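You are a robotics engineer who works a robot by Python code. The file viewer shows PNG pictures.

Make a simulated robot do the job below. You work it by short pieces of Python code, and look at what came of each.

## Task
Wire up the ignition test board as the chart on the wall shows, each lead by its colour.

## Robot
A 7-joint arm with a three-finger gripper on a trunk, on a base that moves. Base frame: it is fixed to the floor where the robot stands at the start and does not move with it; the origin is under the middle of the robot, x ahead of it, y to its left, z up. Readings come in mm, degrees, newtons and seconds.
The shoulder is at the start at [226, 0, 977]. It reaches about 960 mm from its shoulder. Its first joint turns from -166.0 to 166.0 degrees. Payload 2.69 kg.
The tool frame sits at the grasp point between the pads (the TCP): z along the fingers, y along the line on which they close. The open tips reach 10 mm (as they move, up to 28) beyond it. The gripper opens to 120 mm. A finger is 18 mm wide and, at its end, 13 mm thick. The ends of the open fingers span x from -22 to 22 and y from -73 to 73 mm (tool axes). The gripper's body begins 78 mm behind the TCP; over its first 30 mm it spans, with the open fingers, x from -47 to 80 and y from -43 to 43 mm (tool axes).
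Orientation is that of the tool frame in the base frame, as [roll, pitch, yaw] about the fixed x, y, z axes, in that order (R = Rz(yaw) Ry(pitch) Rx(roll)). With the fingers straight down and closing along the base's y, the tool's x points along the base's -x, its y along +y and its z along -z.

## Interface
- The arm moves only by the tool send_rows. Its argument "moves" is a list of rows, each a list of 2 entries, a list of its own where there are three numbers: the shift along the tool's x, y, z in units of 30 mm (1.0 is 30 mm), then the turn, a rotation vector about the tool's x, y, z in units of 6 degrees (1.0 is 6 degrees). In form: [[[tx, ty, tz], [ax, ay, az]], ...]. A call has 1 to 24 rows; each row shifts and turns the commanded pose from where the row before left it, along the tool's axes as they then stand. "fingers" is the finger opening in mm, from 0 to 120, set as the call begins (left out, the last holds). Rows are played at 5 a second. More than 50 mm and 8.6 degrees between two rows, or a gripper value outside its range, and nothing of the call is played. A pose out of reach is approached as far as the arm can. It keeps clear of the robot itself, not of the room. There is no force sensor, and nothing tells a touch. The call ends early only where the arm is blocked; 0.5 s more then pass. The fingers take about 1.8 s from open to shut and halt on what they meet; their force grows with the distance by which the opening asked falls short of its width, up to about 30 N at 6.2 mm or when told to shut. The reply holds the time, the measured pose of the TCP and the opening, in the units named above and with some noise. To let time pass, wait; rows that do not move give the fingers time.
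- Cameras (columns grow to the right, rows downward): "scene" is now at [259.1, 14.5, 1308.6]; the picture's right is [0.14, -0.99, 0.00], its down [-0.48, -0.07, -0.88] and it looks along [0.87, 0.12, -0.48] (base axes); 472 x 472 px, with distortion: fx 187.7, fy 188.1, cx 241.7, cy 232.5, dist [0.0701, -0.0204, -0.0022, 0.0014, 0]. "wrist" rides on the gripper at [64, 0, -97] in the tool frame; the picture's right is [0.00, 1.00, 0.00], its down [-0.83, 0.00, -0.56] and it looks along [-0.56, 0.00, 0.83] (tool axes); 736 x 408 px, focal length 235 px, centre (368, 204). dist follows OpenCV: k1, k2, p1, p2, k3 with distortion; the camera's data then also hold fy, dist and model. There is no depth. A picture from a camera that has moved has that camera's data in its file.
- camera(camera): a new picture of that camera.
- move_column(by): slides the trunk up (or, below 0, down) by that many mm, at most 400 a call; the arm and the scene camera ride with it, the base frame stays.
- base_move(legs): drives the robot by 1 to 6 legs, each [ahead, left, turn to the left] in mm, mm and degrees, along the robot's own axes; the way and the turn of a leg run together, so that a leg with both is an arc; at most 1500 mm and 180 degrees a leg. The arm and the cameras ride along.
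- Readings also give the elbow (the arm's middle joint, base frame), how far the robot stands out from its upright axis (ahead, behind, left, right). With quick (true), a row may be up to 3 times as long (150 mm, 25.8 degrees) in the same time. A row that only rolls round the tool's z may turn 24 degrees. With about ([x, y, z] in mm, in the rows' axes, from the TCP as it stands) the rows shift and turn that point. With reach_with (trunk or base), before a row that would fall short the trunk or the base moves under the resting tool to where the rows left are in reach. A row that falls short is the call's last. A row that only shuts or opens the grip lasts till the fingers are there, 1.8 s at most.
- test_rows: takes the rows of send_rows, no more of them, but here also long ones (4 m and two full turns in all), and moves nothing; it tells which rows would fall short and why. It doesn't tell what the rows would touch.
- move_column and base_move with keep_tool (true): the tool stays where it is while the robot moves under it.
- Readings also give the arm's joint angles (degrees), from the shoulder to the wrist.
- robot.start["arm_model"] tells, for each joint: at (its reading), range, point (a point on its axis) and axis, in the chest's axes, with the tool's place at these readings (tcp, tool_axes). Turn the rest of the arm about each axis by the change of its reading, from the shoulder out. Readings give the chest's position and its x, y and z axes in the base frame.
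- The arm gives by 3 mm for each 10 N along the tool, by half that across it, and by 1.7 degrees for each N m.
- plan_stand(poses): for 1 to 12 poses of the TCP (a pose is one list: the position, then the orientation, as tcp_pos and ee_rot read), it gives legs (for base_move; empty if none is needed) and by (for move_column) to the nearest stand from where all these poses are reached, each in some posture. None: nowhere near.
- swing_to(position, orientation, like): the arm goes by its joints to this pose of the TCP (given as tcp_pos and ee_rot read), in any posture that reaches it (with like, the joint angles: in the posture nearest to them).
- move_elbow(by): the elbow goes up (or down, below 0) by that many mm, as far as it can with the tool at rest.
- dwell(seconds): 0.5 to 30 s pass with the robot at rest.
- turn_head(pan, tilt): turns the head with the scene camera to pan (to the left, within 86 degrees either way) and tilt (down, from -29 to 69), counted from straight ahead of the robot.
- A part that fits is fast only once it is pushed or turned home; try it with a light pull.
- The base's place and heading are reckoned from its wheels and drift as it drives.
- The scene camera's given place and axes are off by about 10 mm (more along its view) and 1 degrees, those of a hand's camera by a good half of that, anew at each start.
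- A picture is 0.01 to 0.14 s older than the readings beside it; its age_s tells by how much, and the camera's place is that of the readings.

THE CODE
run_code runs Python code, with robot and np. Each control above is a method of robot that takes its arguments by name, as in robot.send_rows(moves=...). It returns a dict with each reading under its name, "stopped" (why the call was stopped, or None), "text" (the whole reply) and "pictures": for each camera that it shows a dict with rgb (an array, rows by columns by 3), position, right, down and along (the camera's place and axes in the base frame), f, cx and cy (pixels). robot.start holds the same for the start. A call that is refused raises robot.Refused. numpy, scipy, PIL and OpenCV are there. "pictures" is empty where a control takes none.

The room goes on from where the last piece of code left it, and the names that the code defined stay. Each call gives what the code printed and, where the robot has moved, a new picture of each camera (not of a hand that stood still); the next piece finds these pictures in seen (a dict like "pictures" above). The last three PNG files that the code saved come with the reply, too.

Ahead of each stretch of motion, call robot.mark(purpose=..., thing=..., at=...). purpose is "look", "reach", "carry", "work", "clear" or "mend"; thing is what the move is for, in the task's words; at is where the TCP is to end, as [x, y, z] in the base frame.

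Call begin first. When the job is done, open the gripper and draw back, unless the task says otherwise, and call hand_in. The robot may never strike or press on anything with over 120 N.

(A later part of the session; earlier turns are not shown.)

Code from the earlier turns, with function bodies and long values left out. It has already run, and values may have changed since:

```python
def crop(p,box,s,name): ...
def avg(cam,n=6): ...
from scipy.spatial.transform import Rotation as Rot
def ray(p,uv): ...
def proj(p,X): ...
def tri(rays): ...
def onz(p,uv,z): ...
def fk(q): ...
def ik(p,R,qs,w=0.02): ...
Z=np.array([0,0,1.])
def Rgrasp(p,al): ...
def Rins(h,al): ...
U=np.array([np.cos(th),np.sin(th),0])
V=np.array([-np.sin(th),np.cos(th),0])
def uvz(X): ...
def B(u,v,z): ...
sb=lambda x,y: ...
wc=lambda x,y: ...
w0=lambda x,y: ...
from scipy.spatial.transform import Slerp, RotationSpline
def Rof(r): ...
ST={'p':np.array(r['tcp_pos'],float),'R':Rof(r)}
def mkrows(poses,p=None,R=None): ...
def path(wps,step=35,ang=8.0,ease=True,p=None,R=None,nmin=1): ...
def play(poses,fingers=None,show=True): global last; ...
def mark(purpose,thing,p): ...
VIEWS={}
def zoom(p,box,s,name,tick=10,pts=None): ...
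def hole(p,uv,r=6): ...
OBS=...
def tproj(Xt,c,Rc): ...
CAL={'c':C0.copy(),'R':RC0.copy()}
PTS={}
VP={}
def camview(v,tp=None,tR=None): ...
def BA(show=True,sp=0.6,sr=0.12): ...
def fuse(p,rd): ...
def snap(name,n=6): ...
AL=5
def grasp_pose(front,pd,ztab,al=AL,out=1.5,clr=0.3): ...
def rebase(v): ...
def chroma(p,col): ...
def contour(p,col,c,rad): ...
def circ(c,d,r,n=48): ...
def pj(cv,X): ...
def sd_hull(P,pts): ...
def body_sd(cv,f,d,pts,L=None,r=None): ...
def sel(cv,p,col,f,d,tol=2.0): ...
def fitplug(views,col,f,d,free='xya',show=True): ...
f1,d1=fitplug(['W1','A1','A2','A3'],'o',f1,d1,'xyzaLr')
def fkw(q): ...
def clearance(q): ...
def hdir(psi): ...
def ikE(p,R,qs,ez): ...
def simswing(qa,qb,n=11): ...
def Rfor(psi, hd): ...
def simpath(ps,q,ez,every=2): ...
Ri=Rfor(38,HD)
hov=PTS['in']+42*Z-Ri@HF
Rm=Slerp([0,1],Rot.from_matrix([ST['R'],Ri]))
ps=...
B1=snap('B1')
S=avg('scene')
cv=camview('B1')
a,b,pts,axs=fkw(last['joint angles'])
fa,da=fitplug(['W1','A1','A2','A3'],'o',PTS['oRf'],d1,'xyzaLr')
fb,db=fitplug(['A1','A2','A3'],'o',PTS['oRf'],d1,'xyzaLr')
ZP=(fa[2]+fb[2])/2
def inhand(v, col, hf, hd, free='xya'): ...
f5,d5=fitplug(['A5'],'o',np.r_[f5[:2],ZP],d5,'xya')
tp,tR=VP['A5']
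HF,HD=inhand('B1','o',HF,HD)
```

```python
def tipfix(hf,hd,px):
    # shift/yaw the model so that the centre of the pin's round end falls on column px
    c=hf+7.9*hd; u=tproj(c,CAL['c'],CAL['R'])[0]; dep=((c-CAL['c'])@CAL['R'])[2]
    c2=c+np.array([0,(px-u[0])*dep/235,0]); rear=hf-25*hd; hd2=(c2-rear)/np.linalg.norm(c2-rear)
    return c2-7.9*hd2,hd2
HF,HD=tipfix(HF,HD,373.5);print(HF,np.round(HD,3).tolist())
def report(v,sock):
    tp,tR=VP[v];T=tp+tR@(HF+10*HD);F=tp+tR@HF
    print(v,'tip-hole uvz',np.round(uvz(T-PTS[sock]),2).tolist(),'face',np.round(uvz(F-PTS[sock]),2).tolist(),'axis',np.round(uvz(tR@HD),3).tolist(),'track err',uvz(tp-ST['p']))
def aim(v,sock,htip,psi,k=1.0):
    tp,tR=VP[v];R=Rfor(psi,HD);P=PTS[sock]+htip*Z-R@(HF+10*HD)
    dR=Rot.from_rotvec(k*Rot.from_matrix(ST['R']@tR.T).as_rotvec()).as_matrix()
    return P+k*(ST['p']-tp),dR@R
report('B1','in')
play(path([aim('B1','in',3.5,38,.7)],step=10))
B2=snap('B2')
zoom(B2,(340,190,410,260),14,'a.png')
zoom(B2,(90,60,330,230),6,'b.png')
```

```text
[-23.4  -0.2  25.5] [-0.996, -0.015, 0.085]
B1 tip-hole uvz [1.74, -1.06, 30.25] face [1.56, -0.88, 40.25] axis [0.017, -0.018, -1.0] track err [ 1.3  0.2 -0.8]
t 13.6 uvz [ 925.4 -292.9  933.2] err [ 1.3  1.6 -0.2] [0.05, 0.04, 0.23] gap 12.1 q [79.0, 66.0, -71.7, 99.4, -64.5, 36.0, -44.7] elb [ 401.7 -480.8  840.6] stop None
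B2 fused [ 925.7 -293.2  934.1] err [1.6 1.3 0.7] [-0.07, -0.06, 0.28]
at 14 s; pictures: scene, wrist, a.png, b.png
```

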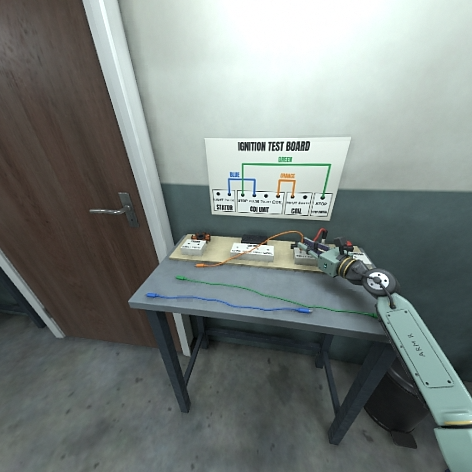

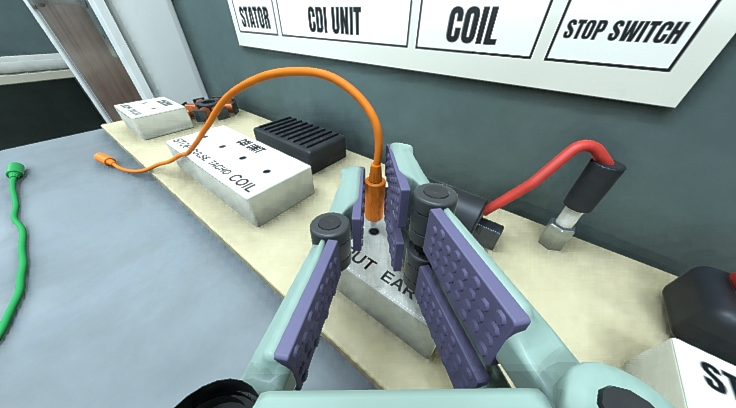

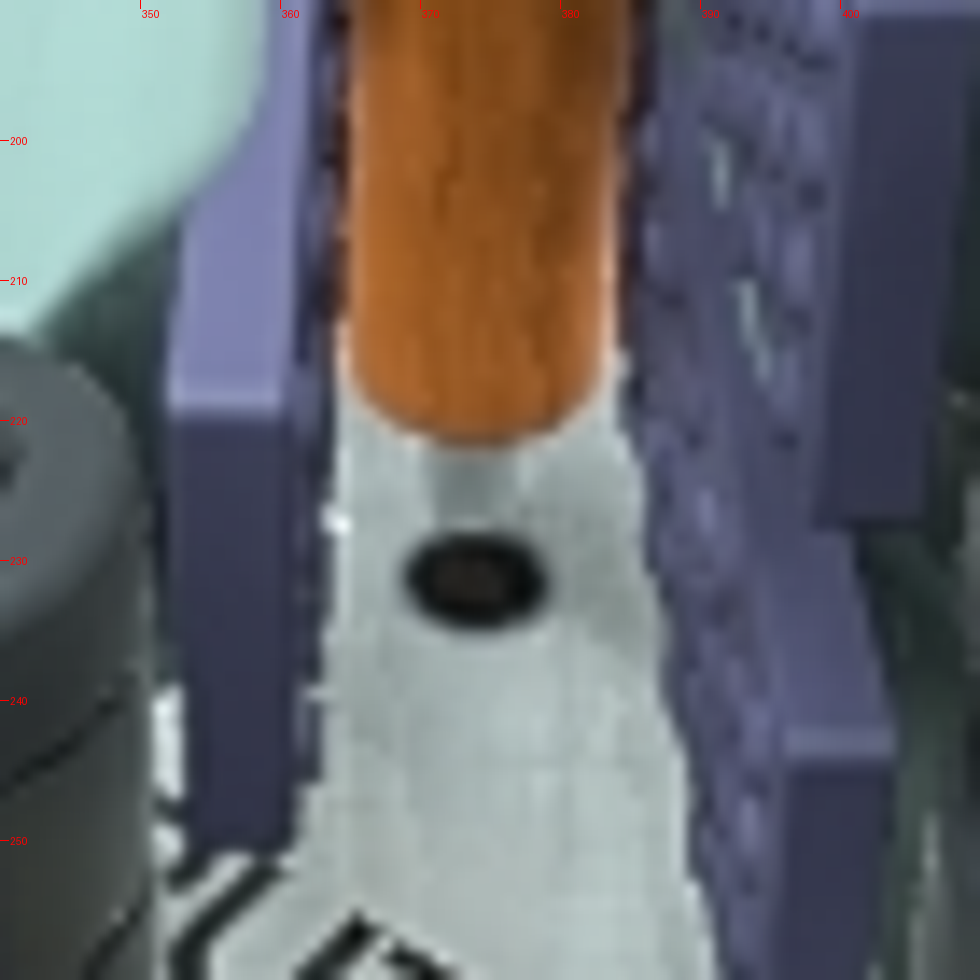

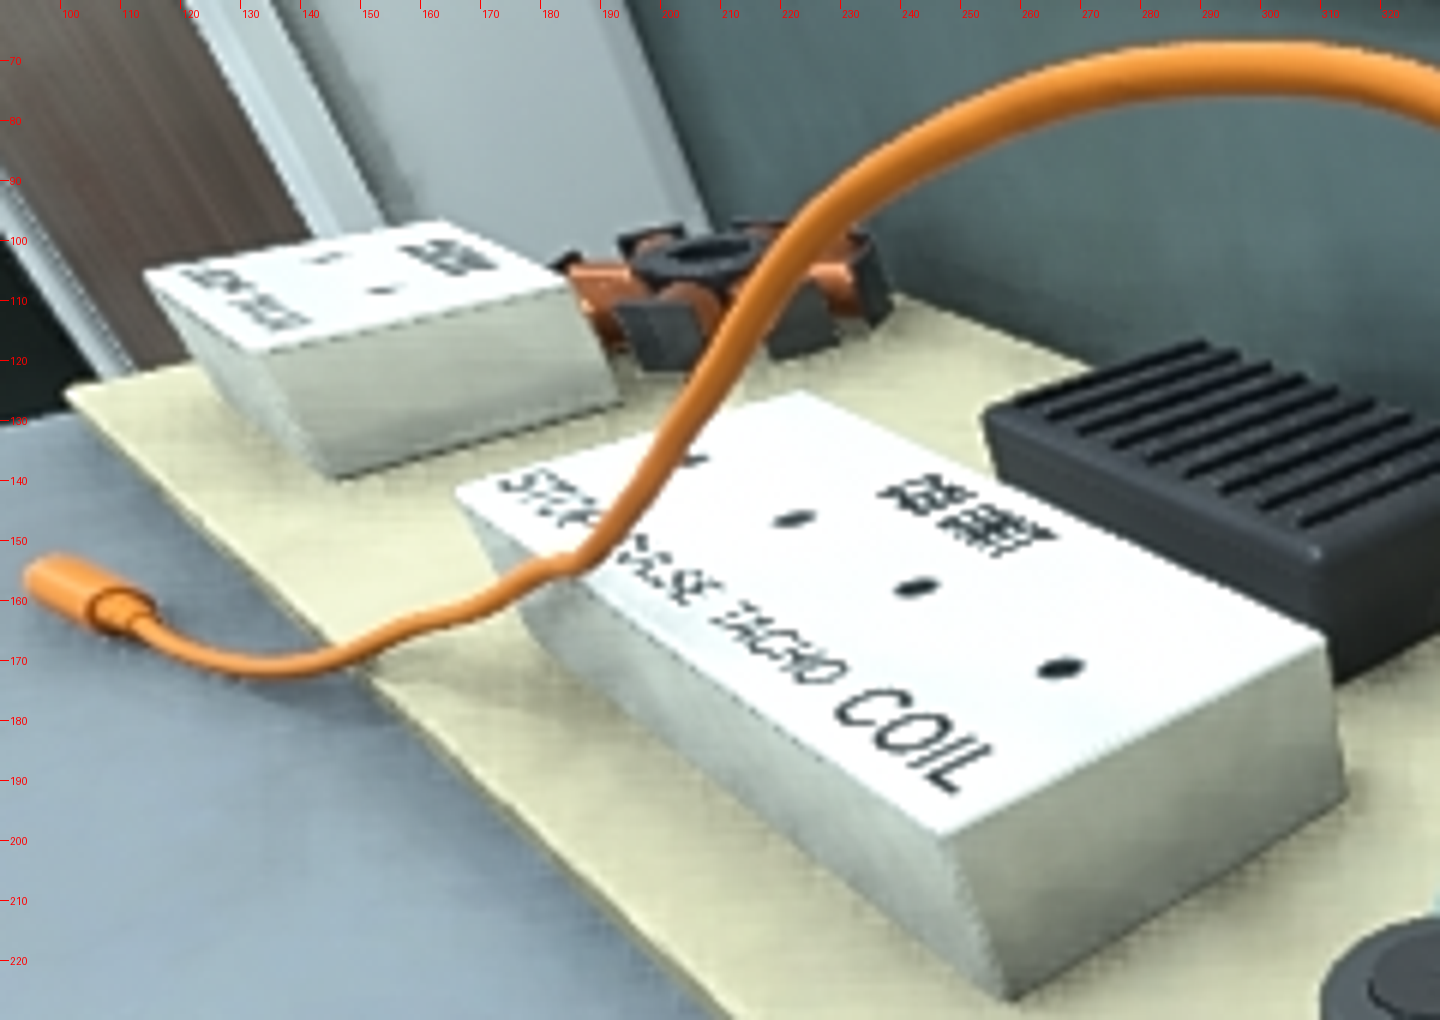

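```python
OBS['B2']={'in':(340+477/14,190+582/14,.2),'c4':(*hole(B2,(266.8,171.3),5),.25),'c3':(*hole(B2,(242.5,157.8),5),.25),'c2':(*hole(B2,(222.5,146.3),5),.25),'st2':(*hole(B2,(154,108.2),3),.4)}
BA(False,.7,.15)
print([(n,uvz(PTS[n])) for n in ['in','c4','c3','c2','st2','oRr']])
report('B1','in');report('B2','in')
print('clear',clearance(last['joint angles']))
```

```text
cam [0.02, -4.83, 4.51, 0.08, 0.38, 0.11] sd [0.42, 0.42, 0.52, 0.17, 0.16, 0.13] fo [0.2 0.2] zt [ 8.6 26.6 26.6] [0.5 0.7 0.8] cost 11.7
[('in', array([ 943.5, -280.1,  894.2])), ('c4', array([ 943.7, -159.7,  893.9])), ('c3', array([ 943.3, -120.8,  894.5])), ('c2', array([943.2, -81.2, 894.6])), ('st2', array([942.9, 117.1, 894.6])), ('oRr', array([ 861.1, -307.2,  856.2]))]
B1 tip-hole uvz [1.94, -0.93, 30.26] face [1.76, -0.76, 40.26] axis [0.018, -0.017, -1.0] track err [ 2.2 -0.2 26.5]
B2 tip-hole uvz [0.45, 1.05, 3.8] face [0.47, 1.07, 13.8] axis [-0.002, -0.001, -1.0] track err [1.4 1.2 0.2]
clear 81.58767857022184
at 14 s; pictures: none, as the robot has not moved
```

```python
def autoobs(v,names,sig=.25,r=5):
    o=OBS.setdefault(v,{}); cv=camview(v)
    for n in names:
        u=pj(cv,PTS[n])[0]
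        if 8<u[0]<728 and 8<u[1]<400:
            h=hole(VIEWS[v],u,r)
            if np.hypot(*(np.array(h)-u))<2.5: o[n]=(*h,sig)
            else: print('skip',n,u,h)
mark('work','orange lead, right plug, into COIL INPUT',ST['p']-14*Z)
c=-0.3*U-0.9*V
play([(ST['p']+c-2*Z,ST['R']),(ST['p']+c-5*Z,ST['R']),(ST['p']+c-8*Z,ST['R'])])
B3=snap('B3');autoobs('B3',['c4','c3','c2']);BA(False,.7,.15);report('B3','in')
inhand('B3','o',HF,HD)
zoom(B3,(340,160,410,260),10,'a.png',pts=pj(camview('B3'),PTS['in']))
```

```text
t 14.6 uvz [ 923.8 -294.2  928.1] err [-0.1  1.1  2.7] [0.05, -0.1, 0.44] gap 12.1 q [79.2, 65.0, -71.8, 99.2, -64.5, 36.2, -45.9] elb [ 397.4 -478.3  838.4] stop None
B3 fused [ 924.4 -294.5  928.6] err [0.6 0.9 3.2] [-0.02, -0.25, 0.37]
cam [0.03, -4.89, 4.37, 0.07, 0.41, 0.11] sd [0.43, 0.42, 0.5, 0.17, 0.16, 0.13] fo [0.2 0.2] zt [ 8.5 26.4 26.4] [0.5 0.7 0.8] cost 13.7
B3 tip-hole uvz [-0.04, -0.79, -2.28] face [-0.06, -0.79, 7.72] axis [0.001, -0.0, -1.0] track err [0.9 0.4 2.4]
in hand B3 [-23.38, -0.36, 25.45] [-0.996, -0.024, 0.085] tip px [[373.01, 225.01]]
at 15 s; pictures: scene, wrist, a.png
```

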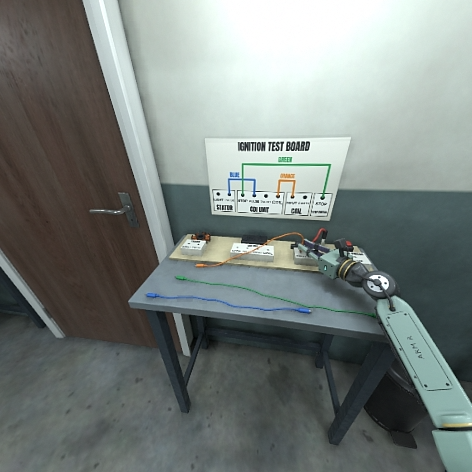

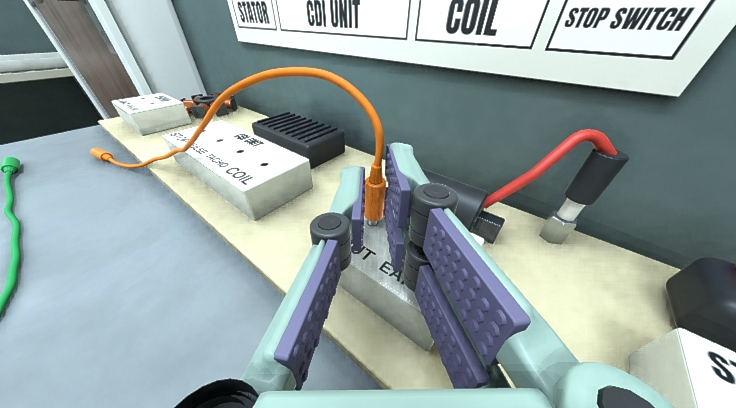

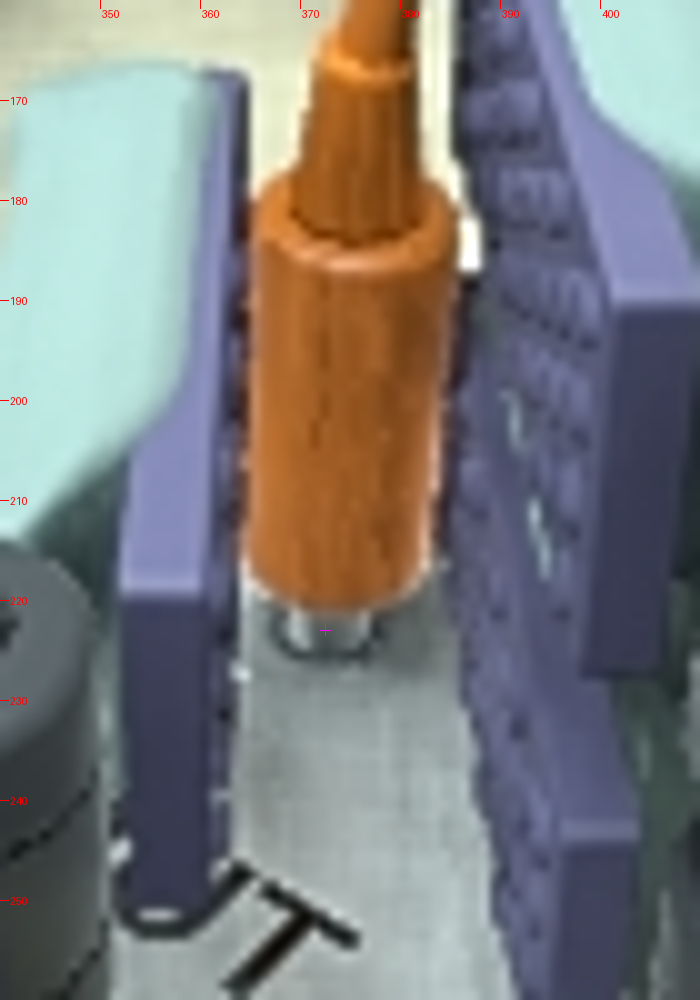

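```python
play([(ST['p']-k*Z,ST['R']) for k in (3,6,8.5)])
B4=snap('B4');autoobs('B4',['c4','c3','c2']);BA(False,.7,.15)
inhand('B4','o',HF,HD);report('B4','in')
zoom(B4,(340,160,410,260),10,'a.png',pts=pj(camview('B4'),PTS['in']))
```

```text
t 15.5 uvz [ 924.3 -293.6  924.3] err [0.4 1.8 7.4] [0.45, -0.7, 0.14] gap 12.1 q [79.2, 63.8, -71.7, 99.1, -64.3, 36.2, -47.1] elb [ 398.3 -474.7  829.8] stop None
B4 fused [ 924.6 -294.3  924.3] err [0.8 1.  7.5] [0.33, -0.8, 0.18]
cam [0.02, -4.9, 4.28, 0.07, 0.41, 0.11] sd [0.43, 0.42, 0.49, 0.17, 0.16, 0.13] fo [0.2 0.2] zt [ 8.4 26.3 26.3] [0.5 0.7 0.8] cost 14.1
in hand B4 [-23.59, -0.37, 25.47] [-0.996, -0.029, 0.085] tip px [[372.91, 225.14]]
B4 tip-hole uvz [0.11, -0.07, -5.93] face [0.01, -0.14, 4.06] axis [0.011, 0.007, -1.0] track err [0.6 0.9 7.1]
at 16 s; pictures: scene, wrist, a.png
```

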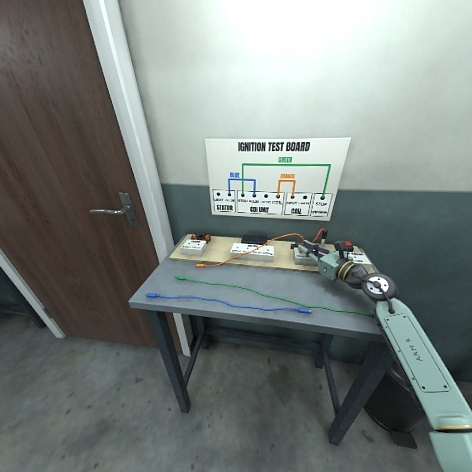

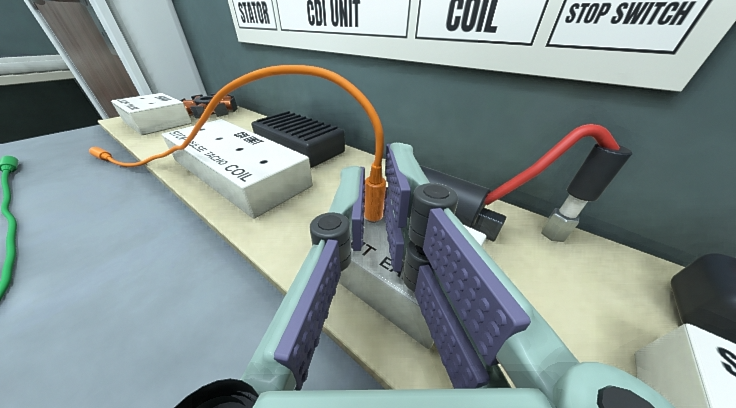

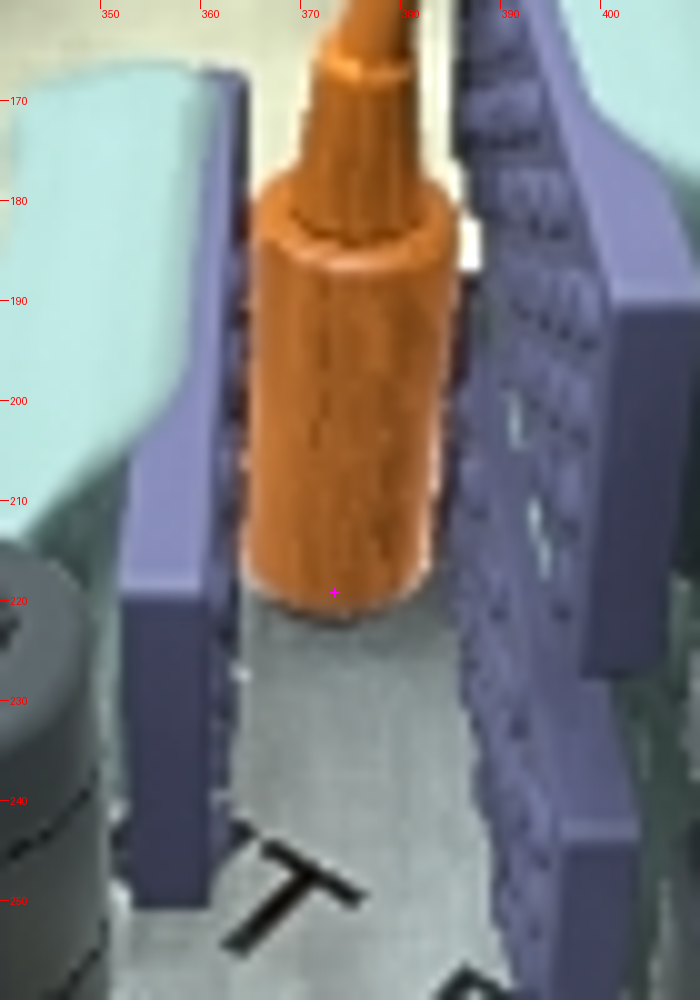

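```python
play([(ST['p']-k*Z,ST['R']) for k in (2,3.5)])
B5=snap('B5');autoobs('B5',['c4','c3','c2']);BA(False,.7,.15)
inhand('B5','o',HF,HD);report('B5','in')
zoom(B5,(340,160,410,260),10,'a.png',pts=pj(camview('B5'),PTS['in']))
S=avg('scene');crop(S,(270,215,430,340),8,'b.png')
```

```text
t 16.1 uvz [ 924.1 -294.8  920.8] err [0.3 0.6 7.4] [0.46, -0.68, 0.24] gap 12.1 q [79.2, 63.5, -71.9, 98.9, -64.3, 36.3, -47.5] elb [ 399.1 -473.6  827.1] stop None
B5 fused [ 924.4 -295.   921. ] err [0.6 0.3 7.6] [0.35, -0.75, 0.31]
cam [0.02, -4.91, 4.21, 0.07, 0.42, 0.11] sd [0.43, 0.43, 0.48, 0.17, 0.16, 0.13] fo [0.2 0.2] zt [ 8.3 26.2 26.2] [0.5 0.7 0.8] cost 14.5
in hand B5 [-23.35, -0.37, 25.45] [-0.996, -0.031, 0.085] tip px [[372.89, 224.8]]
B5 tip-hole uvz [-0.08, -0.71, -9.49] face [-0.17, -0.77, 0.51] axis [0.01, 0.006, -1.0] track err [0.5 0.2 7.2]
at 16 s; pictures: scene, wrist, a.png, b.png
```

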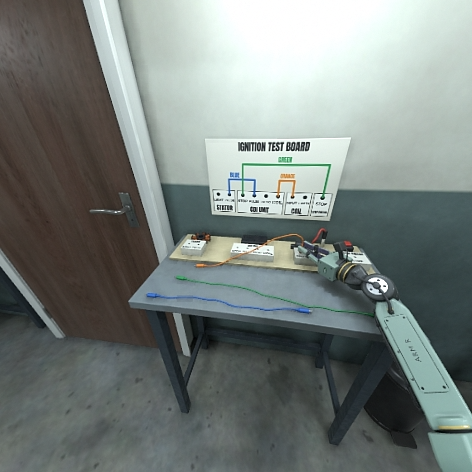

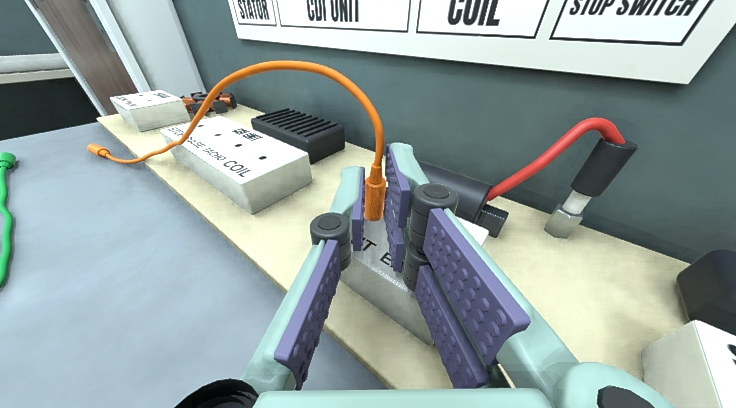

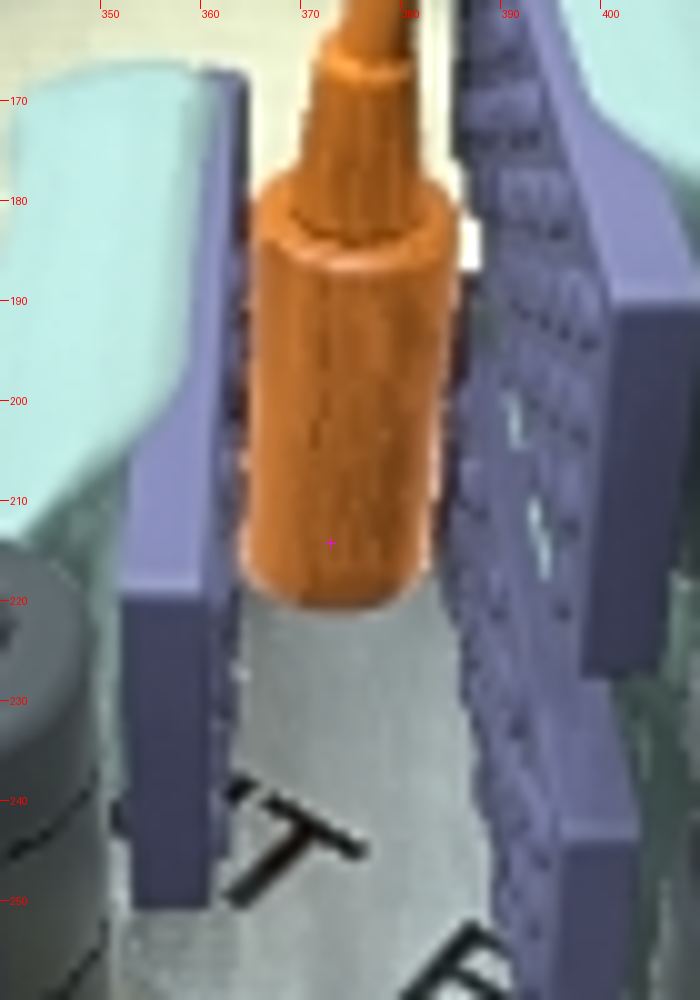

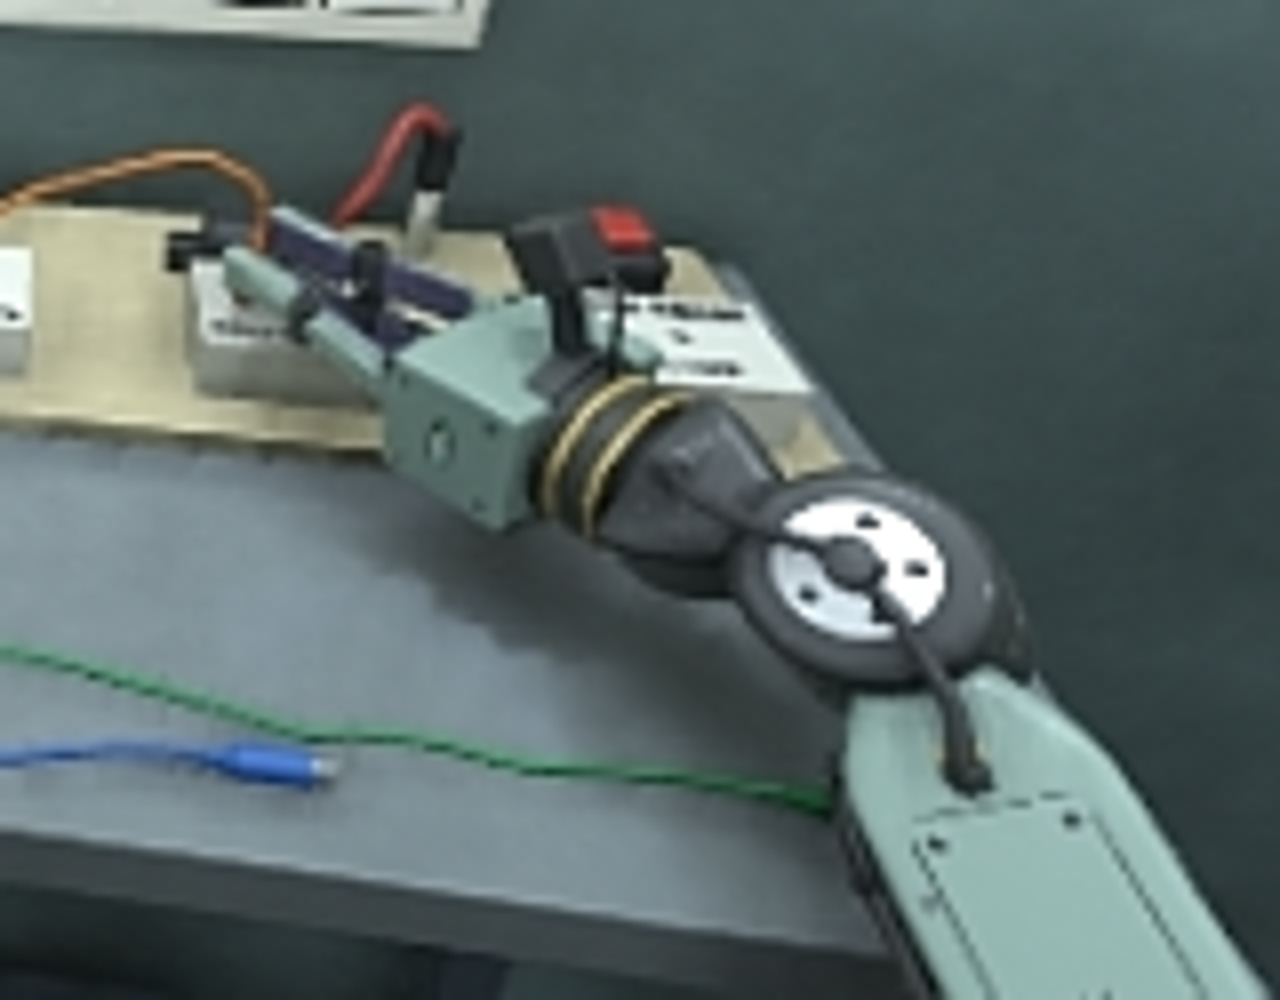

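```python
play([(ST['p']-k*Z,ST['R']) for k in (2.5,)])
B6=snap('B6');autoobs('B6',['c4','c3','c2']);BA(False,.7,.15)
inhand('B6','o',HF,HD);report('B6','in')
zoom(B6,(340,160,410,260),10,'a.png',pts=pj(camview('B6'),PTS['in']))
for v in ['B4','B5','B6']: print(v,{k:np.round(x[:2],2).tolist() for k,x in OBS[v].items()})
```

```text
t 16.5 uvz [ 923.9 -294.7  920.7] err [0.1 0.6 9.8] [0.5, -0.95, 0.15] gap 12.1 q [79.3, 63.2, -71.8, 99.0, -64.3, 36.2, -47.9] elb [ 397.8 -470.1  823.8] stop None
B6 fused [ 924.5 -295.   920.4] err [0.7 0.4 9.5] [0.37, -1.05, 0.17]
cam [0.02, -4.91, 4.19, 0.07, 0.42, 0.11] sd [0.43, 0.43, 0.47, 0.17, 0.16, 0.13] fo [0.2 0.2] zt [ 8.3 26.2 26.2] [0.5 0.7 0.8] cost 16.0
in hand B6 [-23.36, -0.36, 25.45] [-0.996, -0.029, 0.085] tip px [[372.93, 224.79]]
B6 tip-hole uvz [0.19, -0.58, -9.49] face [0.04, -0.65, 0.51] axis [0.015, 0.007, -1.0] track err [0.6 0.3 9.6]
B4 {'c4': [263.75, 162.04], 'c3': [239.61, 149.43], 'c2': [219.06, 138.92]}
B5 {'c4': [262.79, 157.84], 'c3': [238.48, 145.46], 'c2': [217.96, 134.99]}
B6 {'c4': [262.56, 158.24], 'c3': [238.34, 145.8], 'c2': [218.25, 135.11]}
at 17 s; pictures: scene, wrist, a.png
```

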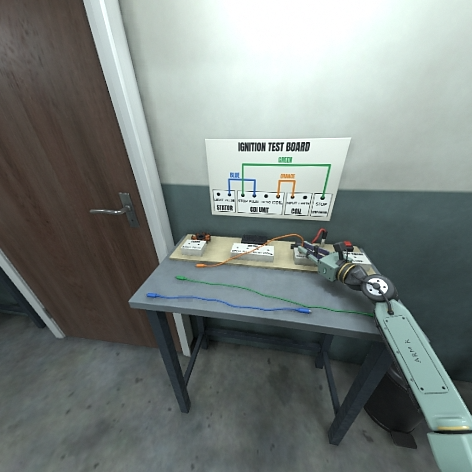

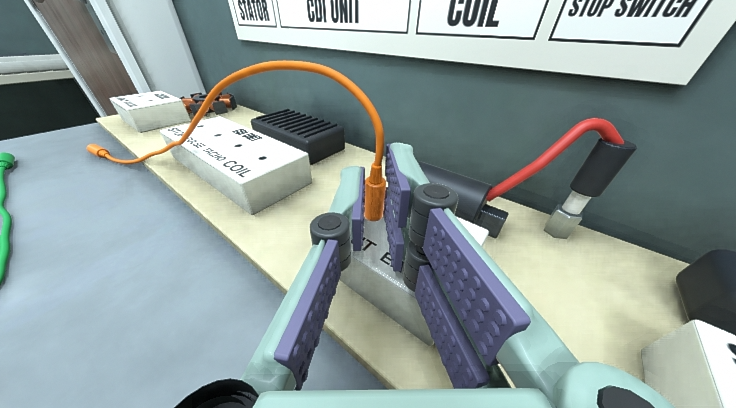

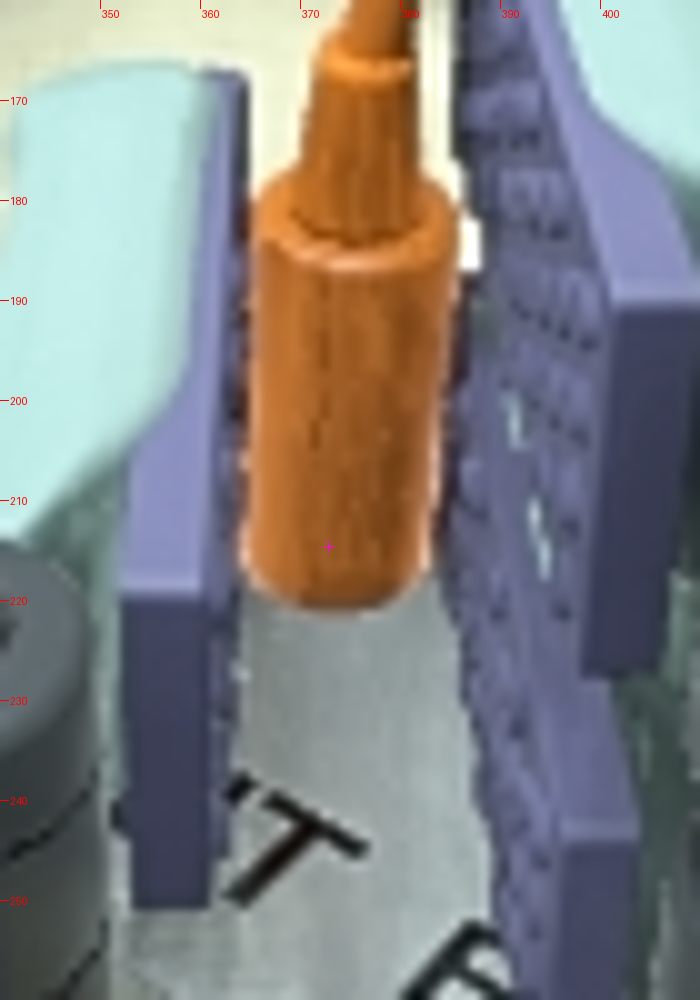

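```python
play([(ST['p']+k*Z+0.4*U,ST['R']) for k in (5,9.5,12)])
B7=snap('B7');autoobs('B7',['c4','c3','c2']);BA(False,.7,.15)
inhand('B7','o',HF,HD);report('B7','in')
zoom(B7,(340,160,410,260),10,'a.png',pts=pj(camview('B7'),PTS['in']))
```

```text
t 17.3 uvz [ 924.6 -294.4  921.2] err [ 0.4  0.9 -1.7] [-0.12, 0.3, 0.33] gap 12.1 q [79.3, 64.6, -72.1, 99.1, -64.7, 36.5, -46.1] elb [ 402.  -474.   833.3] stop None
B7 fused [ 925.2 -294.6  920.8] err [ 0.9  0.8 -2.1] [-0.25, 0.22, 0.38]
cam [0.01, -4.91, 4.19, 0.07, 0.42, 0.11] sd [0.43, 0.42, 0.47, 0.17, 0.16, 0.13] fo [0.2 0.2] zt [ 8.3 26.2 26.2] [0.5 0.7 0.8] cost 16.2
in hand B7 [-23.42, -0.36, 25.45] [-0.996, -0.028, 0.085] tip px [[372.95, 224.86]]
B7 tip-hole uvz [0.03, -0.41, -9.7] face [0.1, -0.38, 0.3] axis [-0.007, -0.003, -1.0] track err [ 0.8  0.8 -2.1]
at 17 s; pictures: scene, wrist, a.png
```

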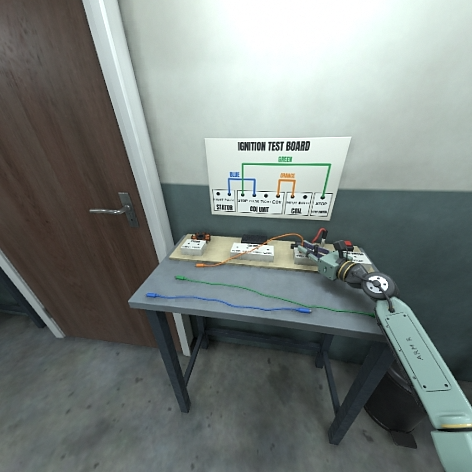

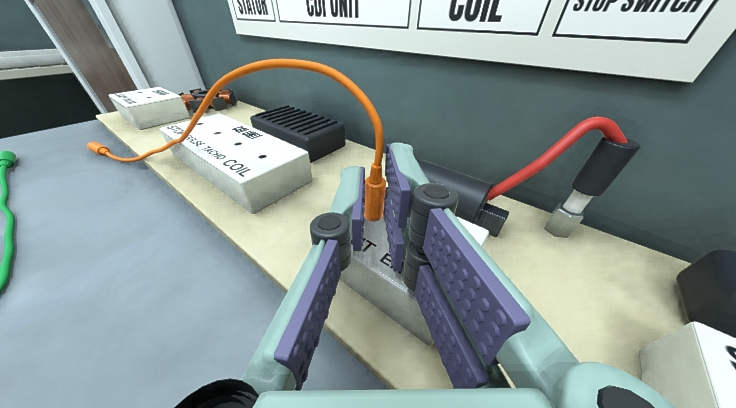

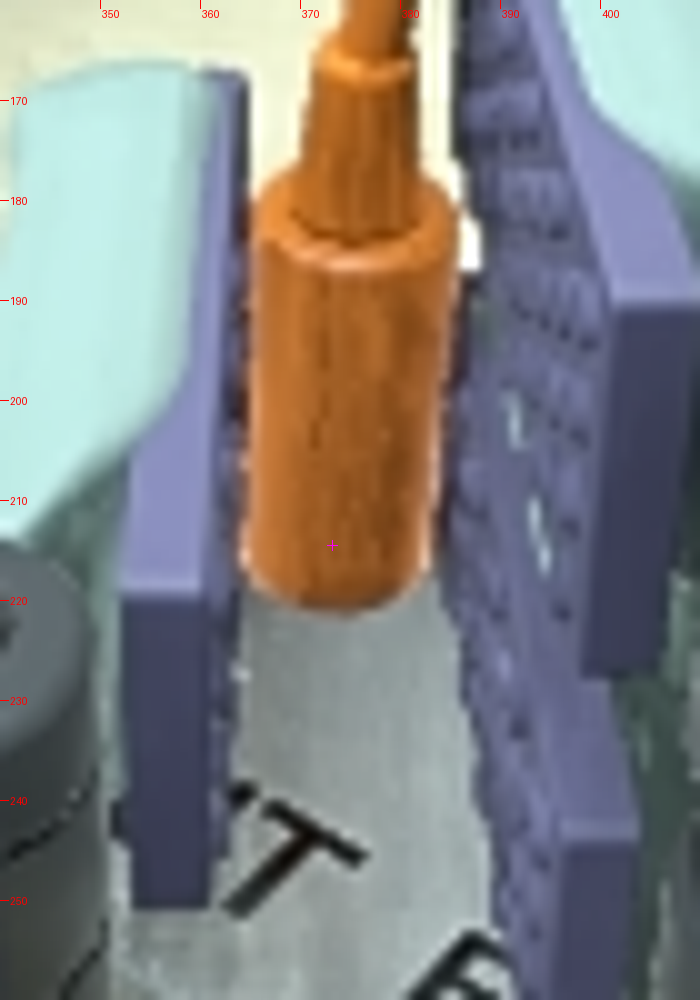

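```python
h=hdir(38)
pb=ST['p']-45*h+45*Z
mark('clear','orange lead, right plug',pb)
play([(ST['p']-1.5*Z,ST['R'])]+path([(ST['p']-18*h+2*Z,None),(pb,None)],step=16,p=ST['p']-1.5*Z)[0:0],fingers=26)
play(path([(ST['p']-18*h+3*Z,None),(pb,None)],step=18))
C1=snap('C1');autoobs('C1',['c4','c3','c2']);BA(False,.7,.15)
zoom(C1,(80,120,440,300),4,'a.png',tick=20)
S=avg('scene');crop(S,(135,200,410,330),5,'b.png')
```

```text
t 18.1 uvz [ 925.1 -295.   922.9] err [0.9 0.4 1.5] [-0.12, -0.13, 0.64] gap 26.2 q [79.1, 64.3, -71.9, 98.9, -64.6, 36.5, -46.7] elb [ 398.5 -475.   828.3] stop None
t 19.6 uvz [ 891.4 -324.7  969.4] err [ 2.6 -1.6  1.5] [-0.18, -0.05, 0.34] gap 26.2 q [84.1, 68.4, -69.3, 101.7, -60.4, 39.8, -44.3] elb [ 371.3 -492.   858.7] stop None
C1 fused [ 891.9 -323.9  969.7] err [ 3.2 -0.8  1.9] [-0.28, -0.18, 0.32]
cam [0.03, -4.89, 4.19, 0.06, 0.41, 0.11] sd [0.42, 0.41, 0.47, 0.17, 0.15, 0.13] fo [0.2 0.2] zt [ 8.2 26.2 26.2] [0.5 0.7 0.8] cost 16.4
at 20 s; pictures: scene, wrist, a.png, b.png
```

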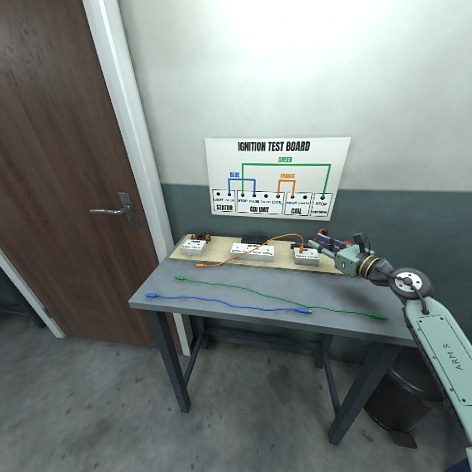

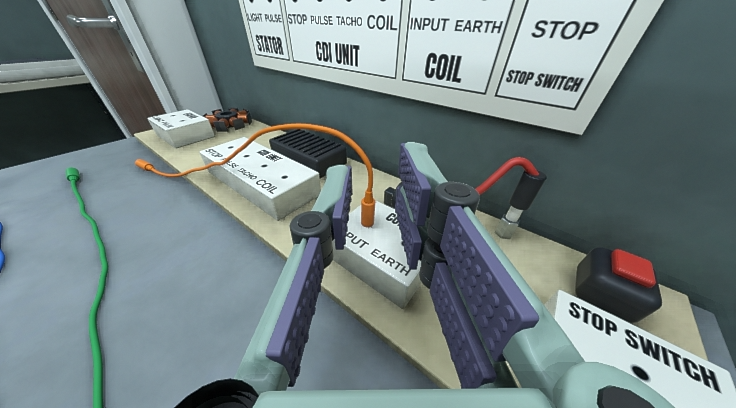

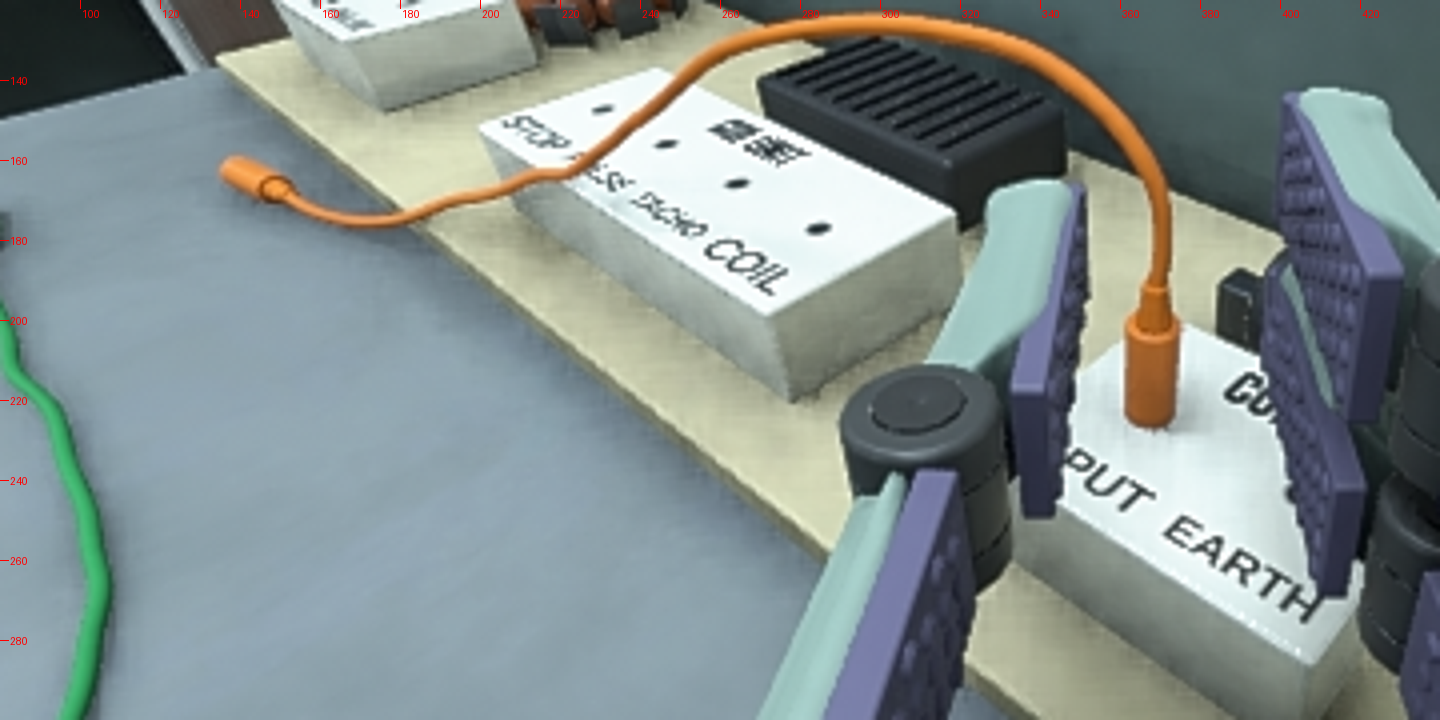

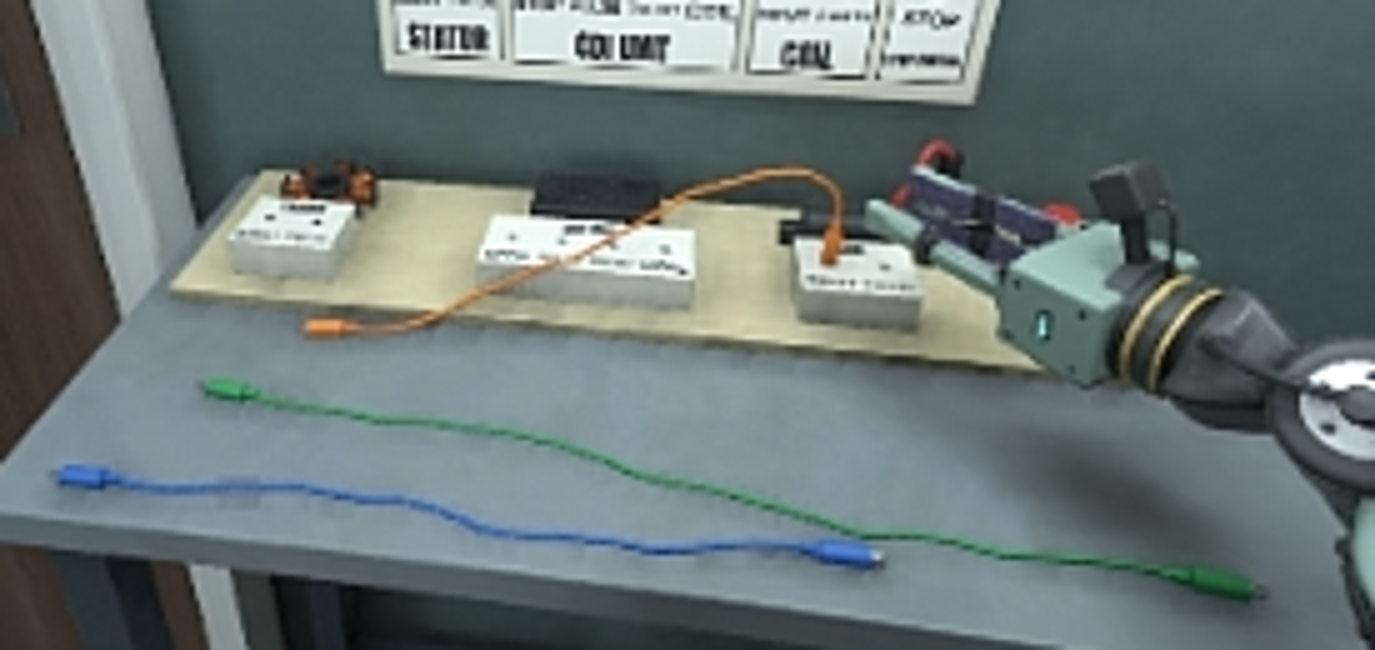

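```python
OBS['C1']['stop']=(*hole(C1,(641,373),13),.4)
OBS['C1']['c1']=(*hole(C1,(230.6,147.2),4),.3)
BA(False,.7,.15)
print([(n,uvz(PTS[n])) for n in ['in','c4','c3','c2','st2','stop','oRr']])
fa,da=fitplug(['W1','A1','A2','A3'],'o',PTS['oRf'],d1,'xyzaLr')
fb,db=fitplug(['A1','A2','A3'],'o',PTS['oRf'],d1,'xyzaLr')
ZP=(fa[2]+fb[2])/2; ZT=ZP-6;print('ZP',ZP)
cv=camview('C1');a=onz(cv,(138.5,162.3),ZP);b=onz(cv,(147.5,166.8),ZP);print(uvz(a),uvz(b))
fL,dL=fitplug(['C1'],'o',a,(a-b)/np.linalg.norm(a-b),'xya')
sb=lambda x,y:(135+x/5,200+y/5)
print(uvz(onz(S,sb(305,328),866)),uvz(onz(S,sb(342,327),866)))
G,Rg=grasp_pose(fL,dL,ZT)
qn=np.array(last['joint angles'])
qb=ikE(G+55*Z,Rg,np.array([10,100,-80,70,100,-95,-33.]),1090);print(qb)
simswing(qn,qb)
```

```text
cam [0.05, -4.93, 4.15, 0.07, 0.43, 0.1] sd [0.42, 0.41, 0.47, 0.17, 0.15, 0.13] fo [0.2 0.2] zt [ 8.3 26.3 26.3] [0.5 0.7 0.8] cost 17.0
[('in', array([ 943.3, -279.9,  894.8])), ('c4', array([ 943.5, -159.7,  894.7])), ('c3', array([ 943.4, -120. ,  894.9])), ('c2', array([943.3, -80.5, 895.1])), ('st2', array([943. , 117.7, 895.3])), ('stop', array([ 941.8, -464.8,  895.7])), ('oRr', array([ 861. , -307. ,  856.8]))]
front [860.67, -332.32, 856.49] dir [-0.014, -1.0, 0.0] L 24.93 r 5.83 rms 0.22 mean 0.01 [83, 145, 181, 195]
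front [860.69, -332.93, 855.72] dir [-0.015, -1.0, 0.0] L 25.11 r 5.85 rms 0.21 mean -0.01 [145, 181, 195]
ZP 856.1070395437465
[859.2 103.  856.1] [863.2  76.8 856.1]
front [860.08, 99.63, 856.11] dir [-0.149, 0.989, 0.0] L 24.9 r 5.9 rms 0.12 mean 0.08 [58]
[860.1 100.6 866. ] [864.8  74.  866. ]
[ 15.8 107.5 -84.1  69.4 108.  -97.7 -42.1]
0.0 tcp [ 890.3 -323.7  969.4] z [0.78, 0.62, -0.09] x [0.06, 0.07, 1.0] wrist [ 706.3 -469.1  989.6]
0.1 tcp [ 931.8 -287.9 1028.8] z [0.78, 0.61, 0.13] x [0.04, -0.25, 0.97] wrist [ 748.6 -432.5  998.6]
0.2 tcp [ 977.5 -267.4 1070.8] z [0.81, 0.52, 0.26] x [0.07, -0.53, 0.85] wrist [ 786.6 -390.7 1009.4]
0.3 tcp [1026.  -252.4 1088.3] z [0.88, 0.39, 0.28] x [0.12, -0.74, 0.66] wrist [ 819.7 -344.3 1021.9]
0.4 tcp [1070.5 -232.7 1079.7] z [0.95, 0.26, 0.18] x [0.16, -0.88, 0.44] wrist [ 847.3 -293.7 1036.4]
0.5 tcp [1101.  -201.4 1049.4] z [0.99, 0.16, -0.02] x [0.16, -0.96, 0.23] wrist [ 868.8 -239.7 1053. ]
0.6 tcp [1108.2 -156.1 1006.5] z [0.95, 0.11, -0.28] x [0.14, -0.99, 0.06] wrist [ 883.6 -182.9 1071.8]
0.7 tcp [1086.   -99.   963.1] z [0.83, 0.11, -0.55] x [0.1, -0.99, -0.05] wrist [ 891.2 -124.1 1092.9]
0.8 tcp [1033.8  -36.3  931.1] z [0.61, 0.12, -0.79] x [0.07, -0.99, -0.1] wrist [ 891.2  -64.4 1116.3]
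0.9 tcp [956.6  24.1 920.1] z [0.31, 0.12, -0.94] x [0.08, -0.99, -0.1] wrist [ 883.2   -4.6 1141.9]
1.0 tcp [863.9  74.1 935.2] z [-0.01, 0.09, -1.0] x [0.15, -0.98, -0.09] wrist [ 867.    53.9 1169.7]
at 20 s; pictures: none, as the robot has not moved
```

```python
from scipy.optimize import minimize
def swing_cost(qa,qb,n=14):
    P=[];pen=0
    for s in np.linspace(0,1,n):
        a,b,pts,_=fkw(qa+(qb-qa)*s); t=uvz(a+28*b[:,2]); P.append(a)
        if s>0.1:
            pen+=max(0,t[0]-985)**2+max(0,925-t[2])**2+(min(max(0,t[0]-880),max(0,1030-t[2])))**2
    P=np.array(P); return np.linalg.norm(np.diff(P,axis=0),axis=1).sum(),pen
def find_mid(qa,qg,sgn=-1,j6=42):
    pg,Rgl,_,_=fkw(qg)
    def cost(q):
        L,pen=swing_cost(qa,q); a,b,pts,_=fkw(q)
        return L+np.linalg.norm(a-pg)+0.8*(np.linalg.norm(q-qa)+np.linalg.norm(q-qg))+0.5*pen+0.5*max(0,j6-sgn*q[5])**2+0.01*max(0,980-pts[3][2])**2
    s=minimize(cost,(qa+qg)/2,method='Powell',options={'maxiter':12,'xtol':.3,'ftol':1e-3}); return s.x
qm=find_mid(qn,qb);print(qm,uvz(fkw(qm)[2][3]))
simswing(qn,qm)
pm,Rmid,_,_=fkw(qm)
simpath(path([(G+55*Z,Rg)],p=pm,R=Rmid),qm,(fkw(qm)[2][3][2],1090))
```

```text
[ 66.6 143.8 -96.9 133.7  -4.1 -41.  -43.3] [ 420.8 -342.7 1266.1]
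0.0 tcp [ 890.3 -323.7  969.4] z [0.78, 0.62, -0.09] x [0.06, 0.07, 1.0] wrist [ 706.3 -469.1  989.6]
0.1 tcp [ 894.7 -275.7 1010.5] z [0.76, 0.65, -0.05] x [0.01, 0.07, 1.0] wrist [ 715.5 -427.9 1022.1]
0.2 tcp [ 895.  -227.2 1041.5] z [0.74, 0.67, -0.02] x [-0.02, 0.06, 1.0] wrist [ 720.3 -384.9 1047.2]
0.3 tcp [ 892.4 -180.8 1062.5] z [0.73, 0.68, -0.01] x [-0.04, 0.06, 1.0] wrist [ 720.8 -341.9 1065.2]
0.4 tcp [ 888.1 -138.6 1074.5] z [0.73, 0.69, -0.01] x [-0.04, 0.06, 1.0] wrist [ 717.2 -300.4 1076.9]
0.5 tcp [ 883.2 -102.4 1078.6] z [0.74, 0.68, -0.02] x [-0.03, 0.06, 1.0] wrist [ 710.1 -261.8 1082.9]
0.6 tcp [ 878.2  -73.6 1076.3] z [0.76, 0.65, -0.03] x [-0.01, 0.07, 1.0] wrist [ 699.9 -227.1 1084.4]
0.7 tcp [ 873.4  -53.4 1069.5] z [0.79, 0.61, -0.05] x [0.0, 0.08, 1.0] wrist [ 687.2 -196.9 1082.3]
0.8 tcp [ 868.7  -42.6 1060.6] z [0.83, 0.55, -0.07] x [0.02, 0.11, 0.99] wrist [ 672.5 -171.5 1077.9]
0.9 tcp [ 863.6  -41.2 1051.9] z [0.88, 0.47, -0.09] x [0.02, 0.15, 0.99] wrist [ 656.3 -151.  1072. ]
1.0 tcp [ 857.3  -49.1 1046.4] z [0.93, 0.37, -0.08] x [0.01, 0.19, 0.98] wrist [ 639.1 -135.2 1065.7]
0 [ 857.5  -45.1 1042.8] [ 65.3 143.6 -95.5 133.7   4.5 -41.8 -46.7] low 1000 clr 225
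2 [ 858.3  -30.6 1029.7] [ 58.9 137.9 -89.6 131.6  34.1 -49.5 -61.7] low 1001 clr 244
4 [ 859.1  -16.1 1016.6] [ 50.5 132.9 -86.9 126.3  53.8 -60.4 -66.9] low 982 clr 265
6 [ 859.9   -1.6 1003.5] [ 42.2 128.4 -85.9 118.7  67.4 -70.8 -66.8] low 965 clr 286
8 [860.6  12.9 990.5] [ 34.8 124.3 -85.7 109.7  77.7 -79.3 -64. ] low 951 clr 307
10 [861.4  27.4 977.4] [ 28.6 120.4 -85.8  99.9  86.3 -86.  -59.9] low 938 clr 319
12 [862.2  41.8 964.3] [ 23.5 116.6 -85.9  89.9  93.9 -91.  -55.1] low 927 clr 301
14 [863.   56.3 951.2] [ 19.4 113.  -85.9  80.1 101.  -94.4 -49.8] low 918 clr 277
16 [863.8  70.8 938.2] [ 16.4 109.4 -85.7  71.2 108.  -96.4 -43.9] low 908 clr 255
17 [863.9  74.1 935.2] [ 15.8 107.5 -84.1  69.4 108.  -97.7 -42.1] low 905 clr 244
at 20 s; pictures: none, as the robot has not moved
```

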